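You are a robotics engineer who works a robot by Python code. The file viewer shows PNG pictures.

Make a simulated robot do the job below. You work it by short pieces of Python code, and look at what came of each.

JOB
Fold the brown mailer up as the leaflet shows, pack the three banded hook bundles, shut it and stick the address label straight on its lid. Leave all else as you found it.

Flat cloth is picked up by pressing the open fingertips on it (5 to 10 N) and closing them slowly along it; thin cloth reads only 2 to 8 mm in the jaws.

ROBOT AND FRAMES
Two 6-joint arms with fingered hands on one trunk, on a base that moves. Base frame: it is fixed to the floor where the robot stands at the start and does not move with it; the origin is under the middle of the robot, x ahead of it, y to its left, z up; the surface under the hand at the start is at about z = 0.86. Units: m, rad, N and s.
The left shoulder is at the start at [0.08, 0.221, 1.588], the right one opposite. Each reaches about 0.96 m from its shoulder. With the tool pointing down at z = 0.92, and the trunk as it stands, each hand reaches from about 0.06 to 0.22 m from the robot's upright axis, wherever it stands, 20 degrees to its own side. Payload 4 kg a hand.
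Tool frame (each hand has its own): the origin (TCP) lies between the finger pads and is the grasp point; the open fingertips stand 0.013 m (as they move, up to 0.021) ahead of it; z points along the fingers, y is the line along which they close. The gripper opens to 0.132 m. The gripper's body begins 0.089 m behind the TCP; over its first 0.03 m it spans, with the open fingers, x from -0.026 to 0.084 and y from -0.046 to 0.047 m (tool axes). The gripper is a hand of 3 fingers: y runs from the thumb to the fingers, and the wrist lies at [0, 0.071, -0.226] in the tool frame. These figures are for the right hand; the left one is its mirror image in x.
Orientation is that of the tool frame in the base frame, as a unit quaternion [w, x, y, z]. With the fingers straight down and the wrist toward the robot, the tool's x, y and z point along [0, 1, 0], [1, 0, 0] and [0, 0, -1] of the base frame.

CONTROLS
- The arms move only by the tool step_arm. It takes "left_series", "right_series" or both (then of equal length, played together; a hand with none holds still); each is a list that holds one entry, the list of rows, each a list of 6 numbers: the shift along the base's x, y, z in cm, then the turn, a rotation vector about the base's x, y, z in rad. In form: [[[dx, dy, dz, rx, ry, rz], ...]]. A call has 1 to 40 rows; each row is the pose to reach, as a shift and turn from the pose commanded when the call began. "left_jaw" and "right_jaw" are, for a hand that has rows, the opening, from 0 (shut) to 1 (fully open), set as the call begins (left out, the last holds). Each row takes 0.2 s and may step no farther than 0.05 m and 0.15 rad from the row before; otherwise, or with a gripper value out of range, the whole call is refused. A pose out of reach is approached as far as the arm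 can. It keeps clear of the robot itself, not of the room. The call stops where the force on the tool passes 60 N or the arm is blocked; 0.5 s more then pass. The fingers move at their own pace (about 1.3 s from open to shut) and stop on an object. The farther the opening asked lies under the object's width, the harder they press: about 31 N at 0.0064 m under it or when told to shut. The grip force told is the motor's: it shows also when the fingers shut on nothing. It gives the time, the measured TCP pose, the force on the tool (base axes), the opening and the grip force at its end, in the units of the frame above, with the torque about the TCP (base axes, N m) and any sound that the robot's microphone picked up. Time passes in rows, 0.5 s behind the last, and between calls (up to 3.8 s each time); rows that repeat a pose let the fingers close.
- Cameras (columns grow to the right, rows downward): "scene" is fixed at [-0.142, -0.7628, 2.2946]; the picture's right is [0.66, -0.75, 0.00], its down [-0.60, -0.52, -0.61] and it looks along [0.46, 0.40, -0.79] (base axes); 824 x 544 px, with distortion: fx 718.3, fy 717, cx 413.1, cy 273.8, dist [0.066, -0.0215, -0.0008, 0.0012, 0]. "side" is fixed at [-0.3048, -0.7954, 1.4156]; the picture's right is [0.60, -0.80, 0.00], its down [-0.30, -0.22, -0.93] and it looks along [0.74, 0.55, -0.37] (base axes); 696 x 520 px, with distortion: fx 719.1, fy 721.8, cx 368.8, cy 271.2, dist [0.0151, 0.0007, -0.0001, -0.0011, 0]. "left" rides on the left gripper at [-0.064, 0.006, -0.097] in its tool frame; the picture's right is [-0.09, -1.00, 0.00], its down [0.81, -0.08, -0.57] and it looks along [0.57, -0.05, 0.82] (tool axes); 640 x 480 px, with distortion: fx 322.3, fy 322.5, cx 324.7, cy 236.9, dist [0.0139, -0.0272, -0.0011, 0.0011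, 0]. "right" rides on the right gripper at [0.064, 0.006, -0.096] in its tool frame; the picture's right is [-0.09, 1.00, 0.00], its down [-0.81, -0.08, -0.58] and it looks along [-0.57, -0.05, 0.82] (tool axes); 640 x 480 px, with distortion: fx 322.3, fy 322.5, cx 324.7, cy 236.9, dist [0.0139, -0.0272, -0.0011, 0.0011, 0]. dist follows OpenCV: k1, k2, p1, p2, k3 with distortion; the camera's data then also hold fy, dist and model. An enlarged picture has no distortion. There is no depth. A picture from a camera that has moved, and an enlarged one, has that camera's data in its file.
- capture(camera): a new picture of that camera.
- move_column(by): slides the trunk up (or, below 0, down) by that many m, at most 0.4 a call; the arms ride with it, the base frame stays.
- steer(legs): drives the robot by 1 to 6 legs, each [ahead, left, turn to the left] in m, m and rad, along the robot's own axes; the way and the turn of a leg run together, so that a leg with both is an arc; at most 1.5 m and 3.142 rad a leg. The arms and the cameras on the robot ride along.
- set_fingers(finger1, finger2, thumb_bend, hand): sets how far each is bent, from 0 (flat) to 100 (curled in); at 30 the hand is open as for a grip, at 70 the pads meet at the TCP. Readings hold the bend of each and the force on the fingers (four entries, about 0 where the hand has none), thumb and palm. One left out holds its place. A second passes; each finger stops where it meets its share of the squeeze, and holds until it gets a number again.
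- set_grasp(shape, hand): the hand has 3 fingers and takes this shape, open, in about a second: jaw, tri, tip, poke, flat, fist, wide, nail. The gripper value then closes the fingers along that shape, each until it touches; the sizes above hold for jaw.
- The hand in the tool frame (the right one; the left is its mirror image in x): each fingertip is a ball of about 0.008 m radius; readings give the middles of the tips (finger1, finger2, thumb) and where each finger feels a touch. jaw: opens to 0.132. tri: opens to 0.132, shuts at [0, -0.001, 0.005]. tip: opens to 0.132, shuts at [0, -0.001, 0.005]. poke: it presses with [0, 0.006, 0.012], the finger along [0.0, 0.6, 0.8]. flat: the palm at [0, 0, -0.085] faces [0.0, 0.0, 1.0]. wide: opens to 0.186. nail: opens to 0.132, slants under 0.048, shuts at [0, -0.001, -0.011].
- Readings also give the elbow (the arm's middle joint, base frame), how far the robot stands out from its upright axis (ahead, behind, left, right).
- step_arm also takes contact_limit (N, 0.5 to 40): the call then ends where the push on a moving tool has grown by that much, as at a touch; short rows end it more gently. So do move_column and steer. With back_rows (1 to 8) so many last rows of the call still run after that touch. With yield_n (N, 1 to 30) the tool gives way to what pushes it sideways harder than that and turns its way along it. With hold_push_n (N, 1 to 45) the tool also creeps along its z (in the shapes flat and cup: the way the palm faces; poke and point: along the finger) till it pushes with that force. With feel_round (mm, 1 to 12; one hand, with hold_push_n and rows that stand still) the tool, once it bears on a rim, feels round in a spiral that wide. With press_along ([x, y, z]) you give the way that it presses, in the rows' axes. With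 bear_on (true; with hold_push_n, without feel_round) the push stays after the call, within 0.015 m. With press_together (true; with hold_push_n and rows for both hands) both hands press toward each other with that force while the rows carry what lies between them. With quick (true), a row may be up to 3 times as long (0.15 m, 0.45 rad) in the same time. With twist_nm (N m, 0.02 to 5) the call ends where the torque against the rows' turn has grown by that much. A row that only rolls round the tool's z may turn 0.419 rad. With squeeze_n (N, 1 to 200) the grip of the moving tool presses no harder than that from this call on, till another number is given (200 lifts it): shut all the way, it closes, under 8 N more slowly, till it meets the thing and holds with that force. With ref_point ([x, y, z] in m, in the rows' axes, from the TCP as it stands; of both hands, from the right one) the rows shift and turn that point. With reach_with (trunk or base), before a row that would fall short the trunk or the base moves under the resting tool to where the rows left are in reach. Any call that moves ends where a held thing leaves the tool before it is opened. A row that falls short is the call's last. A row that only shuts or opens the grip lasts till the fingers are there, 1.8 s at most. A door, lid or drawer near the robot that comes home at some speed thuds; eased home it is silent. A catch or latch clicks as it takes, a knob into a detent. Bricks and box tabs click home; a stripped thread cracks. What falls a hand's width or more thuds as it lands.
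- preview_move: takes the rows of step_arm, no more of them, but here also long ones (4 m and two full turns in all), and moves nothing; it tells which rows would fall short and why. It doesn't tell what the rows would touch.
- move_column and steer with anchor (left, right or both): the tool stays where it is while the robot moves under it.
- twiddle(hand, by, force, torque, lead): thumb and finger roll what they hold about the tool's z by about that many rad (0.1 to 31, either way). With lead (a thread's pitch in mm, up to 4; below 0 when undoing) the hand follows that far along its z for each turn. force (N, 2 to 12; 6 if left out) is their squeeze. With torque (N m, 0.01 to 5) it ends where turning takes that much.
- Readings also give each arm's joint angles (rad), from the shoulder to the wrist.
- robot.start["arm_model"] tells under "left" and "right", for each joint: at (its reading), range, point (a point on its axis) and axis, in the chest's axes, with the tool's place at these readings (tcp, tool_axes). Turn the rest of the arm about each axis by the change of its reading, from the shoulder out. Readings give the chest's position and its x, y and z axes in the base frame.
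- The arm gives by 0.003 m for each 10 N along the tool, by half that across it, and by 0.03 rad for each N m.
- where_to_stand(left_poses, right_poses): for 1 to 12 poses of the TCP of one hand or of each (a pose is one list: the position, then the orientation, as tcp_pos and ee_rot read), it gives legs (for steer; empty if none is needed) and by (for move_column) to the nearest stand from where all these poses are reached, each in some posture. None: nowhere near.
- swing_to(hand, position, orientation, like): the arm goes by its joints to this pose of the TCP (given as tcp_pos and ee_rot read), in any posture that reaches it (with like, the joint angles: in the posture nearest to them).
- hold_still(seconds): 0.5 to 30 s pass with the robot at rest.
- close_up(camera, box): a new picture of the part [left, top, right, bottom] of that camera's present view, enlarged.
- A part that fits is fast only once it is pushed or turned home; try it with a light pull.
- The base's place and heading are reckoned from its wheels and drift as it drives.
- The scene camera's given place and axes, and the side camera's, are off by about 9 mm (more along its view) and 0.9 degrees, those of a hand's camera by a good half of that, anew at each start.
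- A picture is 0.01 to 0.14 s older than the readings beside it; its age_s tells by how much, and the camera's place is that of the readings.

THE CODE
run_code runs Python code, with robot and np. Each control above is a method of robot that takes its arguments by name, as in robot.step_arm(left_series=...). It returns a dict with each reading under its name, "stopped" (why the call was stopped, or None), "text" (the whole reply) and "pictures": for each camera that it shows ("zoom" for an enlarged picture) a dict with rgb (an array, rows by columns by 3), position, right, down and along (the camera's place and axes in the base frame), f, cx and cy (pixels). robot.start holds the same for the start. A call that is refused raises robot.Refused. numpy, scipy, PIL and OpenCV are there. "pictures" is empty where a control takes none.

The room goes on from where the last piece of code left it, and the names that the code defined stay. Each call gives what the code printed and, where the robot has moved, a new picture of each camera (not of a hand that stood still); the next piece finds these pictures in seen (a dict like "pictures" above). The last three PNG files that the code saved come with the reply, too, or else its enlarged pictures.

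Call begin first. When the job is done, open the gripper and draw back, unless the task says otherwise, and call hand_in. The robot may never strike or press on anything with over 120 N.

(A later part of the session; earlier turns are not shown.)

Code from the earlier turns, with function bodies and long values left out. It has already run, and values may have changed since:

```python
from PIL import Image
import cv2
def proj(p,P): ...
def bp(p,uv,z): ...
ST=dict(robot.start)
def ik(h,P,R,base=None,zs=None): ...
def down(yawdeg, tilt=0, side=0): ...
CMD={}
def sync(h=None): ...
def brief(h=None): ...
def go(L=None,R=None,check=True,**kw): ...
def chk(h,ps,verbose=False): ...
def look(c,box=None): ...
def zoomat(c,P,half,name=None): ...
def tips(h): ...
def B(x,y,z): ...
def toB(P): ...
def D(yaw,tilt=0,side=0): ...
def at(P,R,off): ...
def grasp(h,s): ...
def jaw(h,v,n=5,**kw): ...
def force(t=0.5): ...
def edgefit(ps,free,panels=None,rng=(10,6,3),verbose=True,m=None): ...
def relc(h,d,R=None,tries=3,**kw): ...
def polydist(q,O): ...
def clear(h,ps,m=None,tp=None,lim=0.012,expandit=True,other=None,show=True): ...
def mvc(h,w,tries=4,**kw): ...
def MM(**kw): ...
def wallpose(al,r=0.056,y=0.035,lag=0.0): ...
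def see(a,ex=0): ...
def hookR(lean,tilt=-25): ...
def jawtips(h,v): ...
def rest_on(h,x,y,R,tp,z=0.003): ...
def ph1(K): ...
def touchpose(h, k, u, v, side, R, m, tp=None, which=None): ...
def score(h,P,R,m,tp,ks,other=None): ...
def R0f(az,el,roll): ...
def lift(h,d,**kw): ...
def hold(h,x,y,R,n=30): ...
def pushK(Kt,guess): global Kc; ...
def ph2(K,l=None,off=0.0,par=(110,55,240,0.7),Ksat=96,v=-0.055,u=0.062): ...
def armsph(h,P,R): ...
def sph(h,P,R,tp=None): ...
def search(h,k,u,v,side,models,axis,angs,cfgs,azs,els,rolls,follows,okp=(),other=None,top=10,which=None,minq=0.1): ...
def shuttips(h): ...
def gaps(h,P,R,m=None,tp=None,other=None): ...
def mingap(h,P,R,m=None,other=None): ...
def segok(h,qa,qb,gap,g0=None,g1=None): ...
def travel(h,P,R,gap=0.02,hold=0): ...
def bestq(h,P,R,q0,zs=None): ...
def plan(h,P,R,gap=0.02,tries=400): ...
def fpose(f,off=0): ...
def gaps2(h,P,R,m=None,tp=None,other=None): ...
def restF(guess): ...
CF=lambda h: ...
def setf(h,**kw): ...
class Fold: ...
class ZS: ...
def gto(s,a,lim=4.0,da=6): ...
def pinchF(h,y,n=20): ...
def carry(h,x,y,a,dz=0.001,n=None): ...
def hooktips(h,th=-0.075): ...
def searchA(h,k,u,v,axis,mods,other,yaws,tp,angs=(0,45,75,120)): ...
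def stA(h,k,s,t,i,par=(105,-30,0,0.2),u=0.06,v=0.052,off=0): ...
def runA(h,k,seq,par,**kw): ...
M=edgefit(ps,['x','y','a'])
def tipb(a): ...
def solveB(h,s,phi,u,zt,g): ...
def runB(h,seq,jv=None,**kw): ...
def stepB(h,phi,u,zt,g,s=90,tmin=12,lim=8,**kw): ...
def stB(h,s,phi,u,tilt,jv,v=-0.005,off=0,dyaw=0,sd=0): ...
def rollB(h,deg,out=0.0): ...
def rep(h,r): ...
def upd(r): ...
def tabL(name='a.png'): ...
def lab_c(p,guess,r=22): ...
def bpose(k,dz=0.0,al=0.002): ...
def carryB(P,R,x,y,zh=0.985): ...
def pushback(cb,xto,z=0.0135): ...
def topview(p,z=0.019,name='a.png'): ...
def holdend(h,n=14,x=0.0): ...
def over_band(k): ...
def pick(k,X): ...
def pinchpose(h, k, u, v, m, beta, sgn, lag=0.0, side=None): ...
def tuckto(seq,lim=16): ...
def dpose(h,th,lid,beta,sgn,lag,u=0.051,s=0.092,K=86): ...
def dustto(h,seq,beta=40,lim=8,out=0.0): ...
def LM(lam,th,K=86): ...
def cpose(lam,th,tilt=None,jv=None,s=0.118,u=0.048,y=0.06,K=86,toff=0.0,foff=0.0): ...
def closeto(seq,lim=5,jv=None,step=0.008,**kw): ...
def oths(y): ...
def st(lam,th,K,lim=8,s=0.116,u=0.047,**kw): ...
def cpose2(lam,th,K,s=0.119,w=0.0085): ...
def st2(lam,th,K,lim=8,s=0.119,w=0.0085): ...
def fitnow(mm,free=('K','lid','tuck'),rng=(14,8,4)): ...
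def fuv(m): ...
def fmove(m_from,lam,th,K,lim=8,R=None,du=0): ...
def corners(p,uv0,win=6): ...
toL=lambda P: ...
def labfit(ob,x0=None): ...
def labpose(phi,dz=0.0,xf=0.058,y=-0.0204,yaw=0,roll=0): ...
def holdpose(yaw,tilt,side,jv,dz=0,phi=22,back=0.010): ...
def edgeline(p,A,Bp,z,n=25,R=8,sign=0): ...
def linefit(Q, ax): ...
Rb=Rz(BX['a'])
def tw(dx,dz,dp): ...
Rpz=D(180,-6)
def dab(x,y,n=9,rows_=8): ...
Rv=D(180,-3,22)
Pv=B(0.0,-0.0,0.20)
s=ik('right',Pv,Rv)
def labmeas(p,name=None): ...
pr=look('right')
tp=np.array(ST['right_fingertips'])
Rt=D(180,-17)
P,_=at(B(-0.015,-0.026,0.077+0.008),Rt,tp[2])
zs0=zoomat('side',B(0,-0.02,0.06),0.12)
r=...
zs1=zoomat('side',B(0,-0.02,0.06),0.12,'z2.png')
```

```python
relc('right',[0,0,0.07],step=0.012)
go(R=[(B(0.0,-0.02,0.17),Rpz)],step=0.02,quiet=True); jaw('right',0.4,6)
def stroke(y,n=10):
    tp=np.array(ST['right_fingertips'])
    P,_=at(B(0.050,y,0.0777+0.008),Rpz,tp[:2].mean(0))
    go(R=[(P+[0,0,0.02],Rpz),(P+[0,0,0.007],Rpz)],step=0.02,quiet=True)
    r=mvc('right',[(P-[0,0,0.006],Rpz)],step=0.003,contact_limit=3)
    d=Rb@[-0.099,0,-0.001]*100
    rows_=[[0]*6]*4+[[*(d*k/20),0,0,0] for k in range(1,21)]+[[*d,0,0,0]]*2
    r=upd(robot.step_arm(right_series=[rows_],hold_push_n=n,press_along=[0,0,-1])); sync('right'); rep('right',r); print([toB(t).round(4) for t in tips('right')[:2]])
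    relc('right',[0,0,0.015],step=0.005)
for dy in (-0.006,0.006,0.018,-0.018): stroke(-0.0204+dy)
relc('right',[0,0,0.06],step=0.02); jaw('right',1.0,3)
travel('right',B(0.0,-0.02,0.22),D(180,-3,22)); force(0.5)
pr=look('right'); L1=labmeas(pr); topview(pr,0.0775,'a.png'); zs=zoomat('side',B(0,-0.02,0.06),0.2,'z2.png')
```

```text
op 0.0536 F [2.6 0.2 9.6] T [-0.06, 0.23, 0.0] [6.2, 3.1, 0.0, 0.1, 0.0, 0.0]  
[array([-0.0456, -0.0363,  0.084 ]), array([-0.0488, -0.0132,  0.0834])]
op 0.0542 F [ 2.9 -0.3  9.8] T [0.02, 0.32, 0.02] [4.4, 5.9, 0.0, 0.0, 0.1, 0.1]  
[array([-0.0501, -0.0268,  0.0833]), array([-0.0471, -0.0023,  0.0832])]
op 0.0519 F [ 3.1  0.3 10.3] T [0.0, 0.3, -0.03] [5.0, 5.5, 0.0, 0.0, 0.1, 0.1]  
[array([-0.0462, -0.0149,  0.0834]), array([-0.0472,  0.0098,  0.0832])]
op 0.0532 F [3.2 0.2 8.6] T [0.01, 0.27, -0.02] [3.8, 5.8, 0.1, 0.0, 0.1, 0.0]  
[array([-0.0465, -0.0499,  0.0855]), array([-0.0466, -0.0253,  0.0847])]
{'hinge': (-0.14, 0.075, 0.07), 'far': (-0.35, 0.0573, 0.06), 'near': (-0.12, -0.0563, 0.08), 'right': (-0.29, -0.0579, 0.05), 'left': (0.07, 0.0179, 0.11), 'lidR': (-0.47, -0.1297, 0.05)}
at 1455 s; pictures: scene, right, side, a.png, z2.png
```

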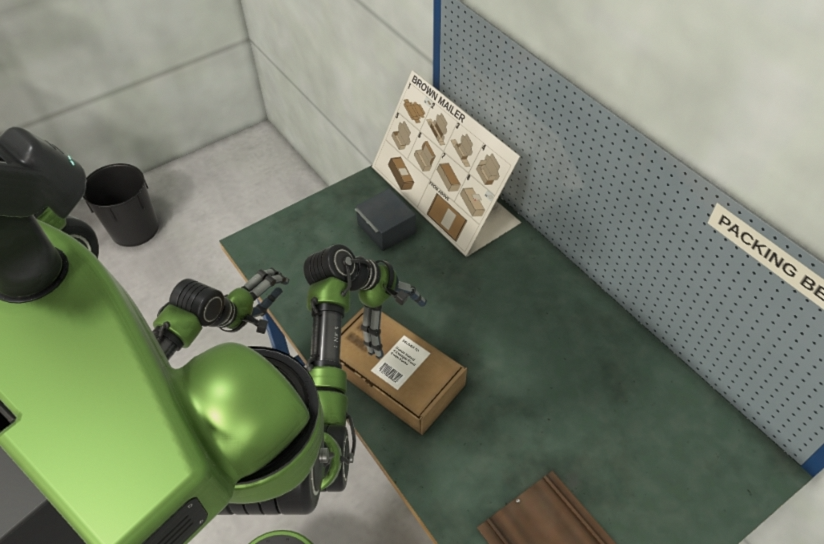

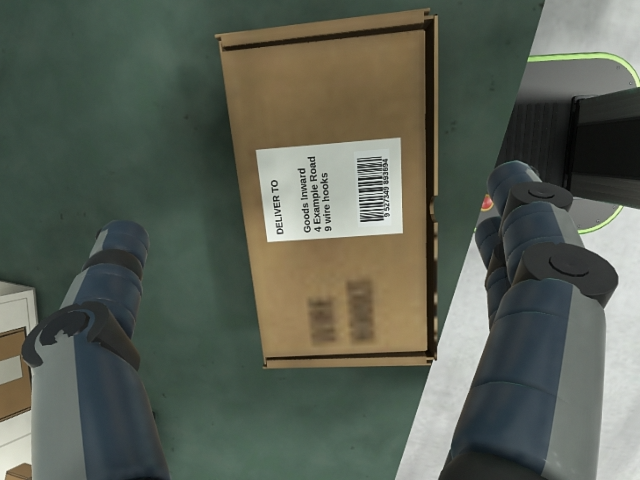

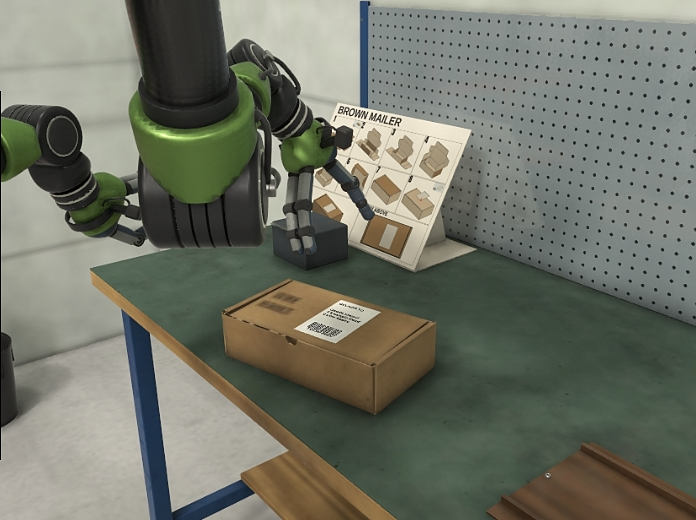

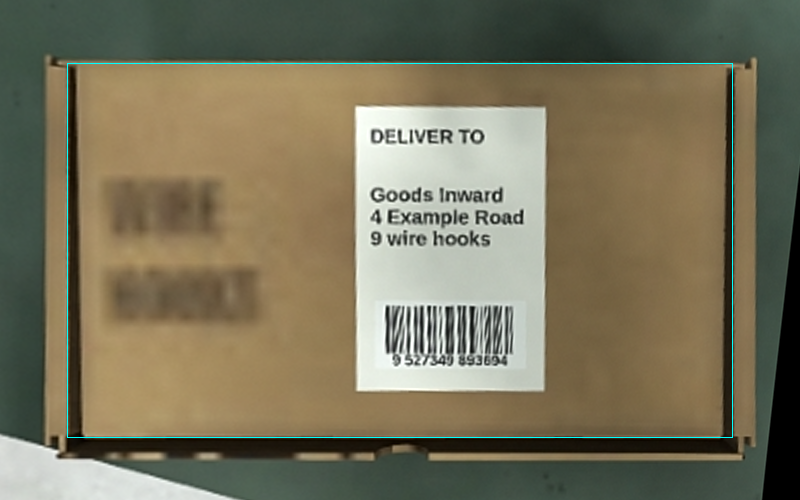

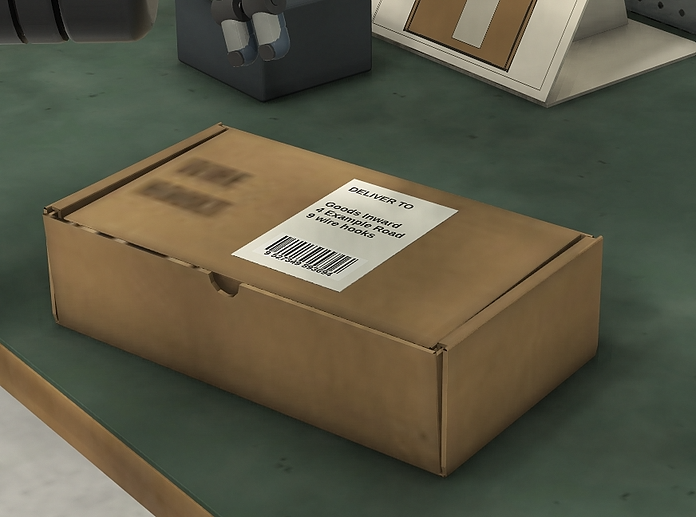

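```python
travel('right',np.array([0.32,-0.46,1.22]),down(150,10))
grasp('left','jaw'); jaw('left',1.0,3,squeeze_n=200); sync('left')
ws=[(CMD['left'][0]+[0.03,0.02,0.08],CMD['left'][1])]
if chk('left',ws) and clear('left',ws,lim=0.03)>0.005: go(L=ws,quiet=True)
za=zoomat('side',B(0,-0.02,0.06),0.2); zc0=zoomat('scene',B(0,0,0.07),0.2)
force(20); brief()
zb_=zoomat('side',B(0,-0.02,0.06),0.2); zc1=zoomat('scene',B(0,0,0.07),0.2,'z2.png')
m5=edgefit([zb_,zc1],['x','y','a','F','K','lid'],m=M,panels=['lid','F','sR','K','sL'],rng=(5,3)); print('lid above level %.1f'%(180-m5['K']-m5['lid']))
dd=np.abs(np.asarray(zc1['rgb']).astype(float)-np.asarray(zc0['rgb']).astype(float)).mean(-1); print('change over 20 s',dd.mean().round(2),np.percentile(dd,99.9).round(1))
s0_=np.asarray(robot.start['pictures']['scene']['rgb']).astype(np.uint8); s1_=np.asarray(look('scene')['rgb']).astype(np.uint8)
Image.fromarray(cv2.resize(cv2.addWeighted(s0_,0.5,s1_,0.5,0),None,fx=1.5,fy=1.5)).save('z1.png')
s0_=np.asarray(robot.start['pictures']['side']['rgb']).astype(np.uint8); s1_=np.asarray(look('side')['rgb']).astype(np.uint8)
Image.fromarray(cv2.resize(cv2.addWeighted(s0_,0.5,s1_,0.5,0),None,fx=1.5,fy=1.5)).save('z3.png')
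```

```text
left gaps: column 9mm(arm@0/11)
L p [0.3765 0.0996 1.147 ] z [ 0.91  0.05 -0.4 ] y [ 0.41 -0.04  0.91] F [-0.5, 0.4, 0.3] op 0.1319 fing [0.0, 0.0, 0.0, 0.0, 0.0, 0.1]
R p [ 0.3182 -0.4601  1.2203] z [-0.15  0.09 -0.98] y [-0.86  0.49  0.17] F [0.1, -0.1, 0.5] op 0.1307 fing [0.1, 0.1, 0.1, 0.1, 0.0, 0.0]
{'x': 0.4385, 'y': -0.1676, 'a': 1.8, 'F': 87.7, 'K': 88.8, 'lid': 92.7} n [70, 127] med 0.39
lid above level -1.5
change over 20 s 1.36 51.3
at 1482 s; pictures: scene, right, left, side, z2.png, z1.png, z3.png
```

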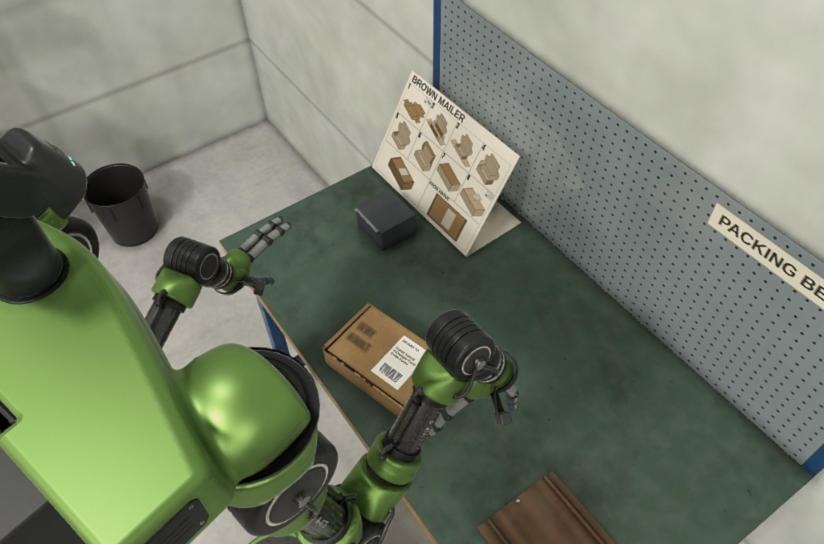

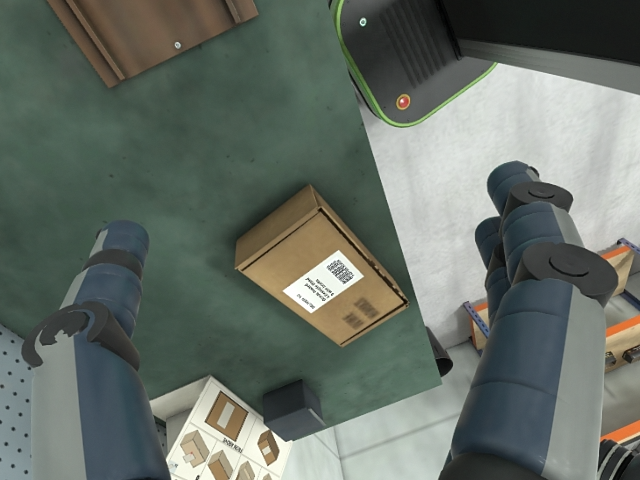

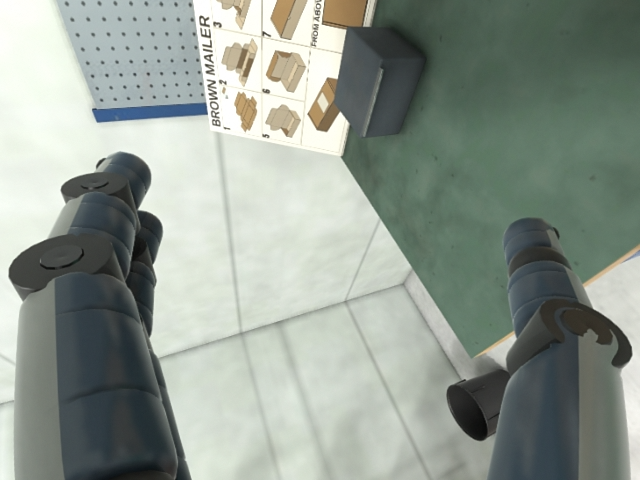

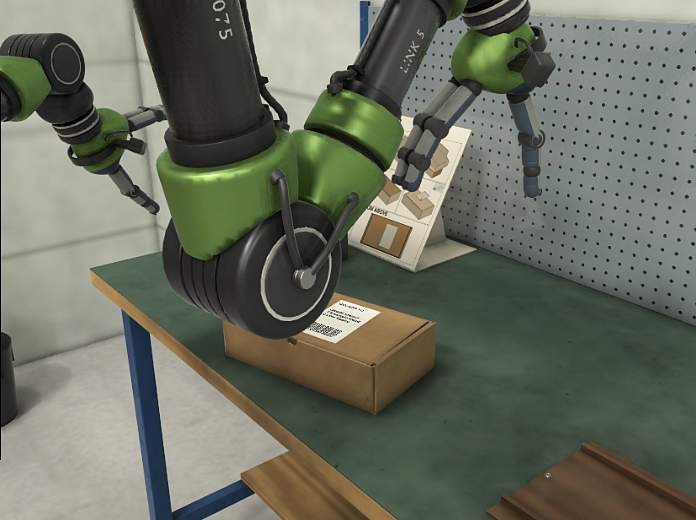

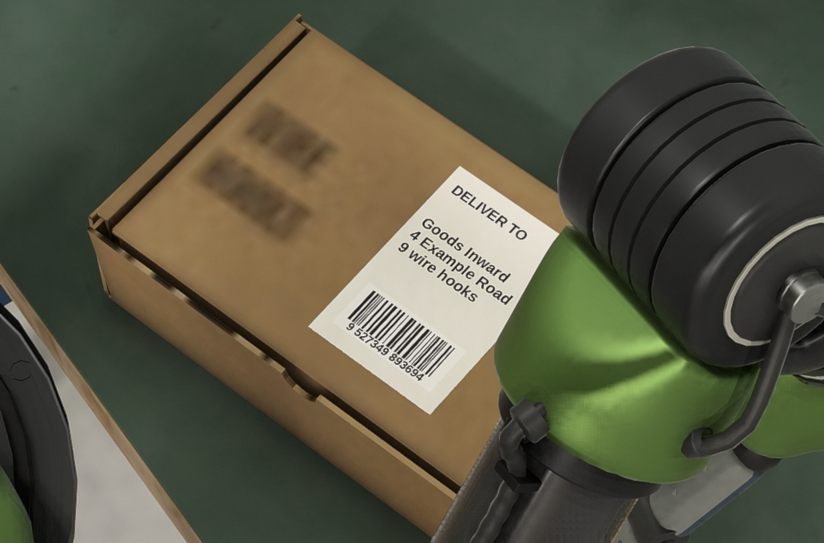

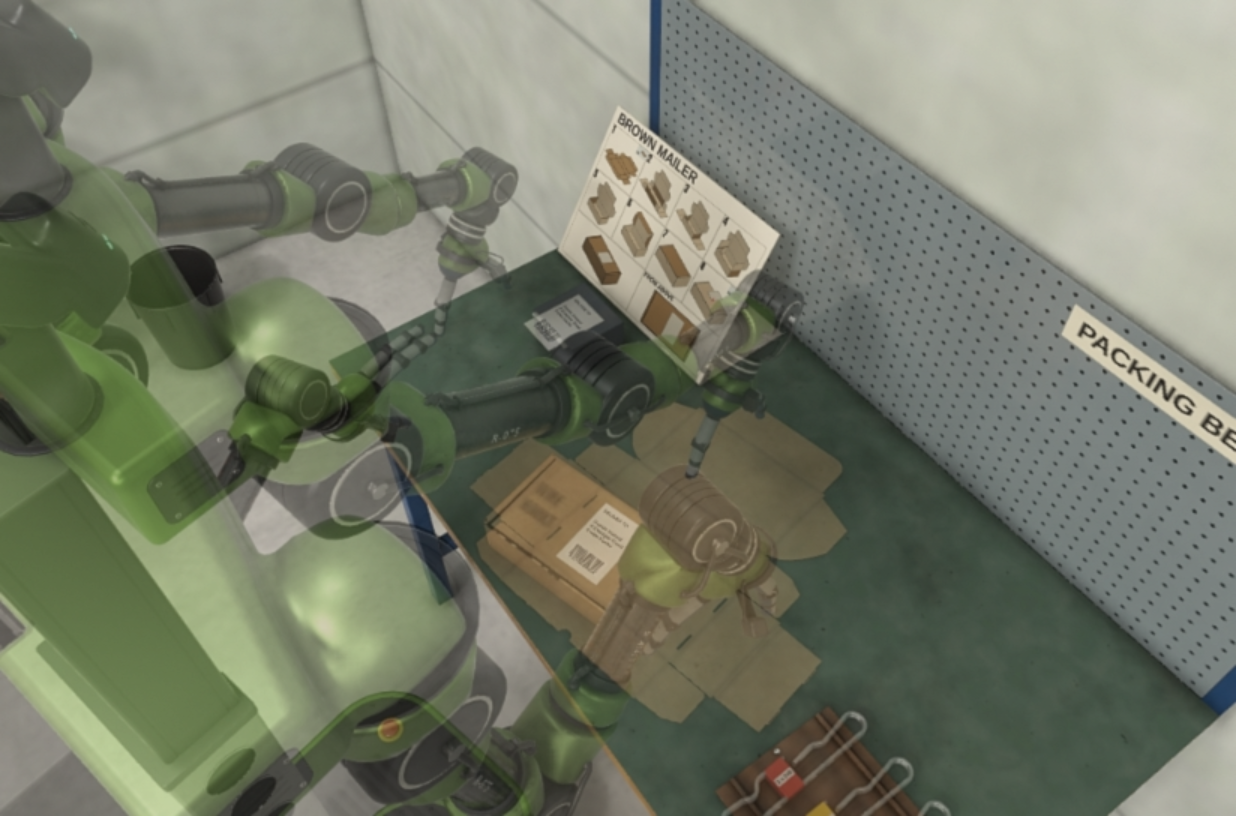

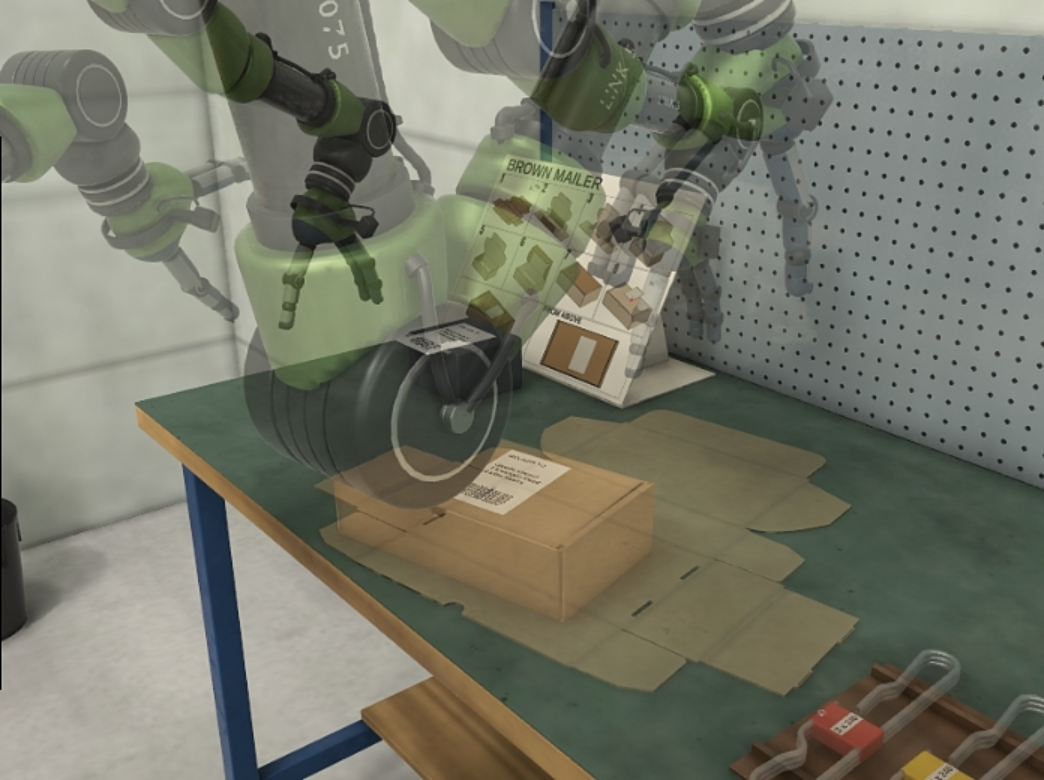

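Request:
hand_in()

```text
Handed in.
```

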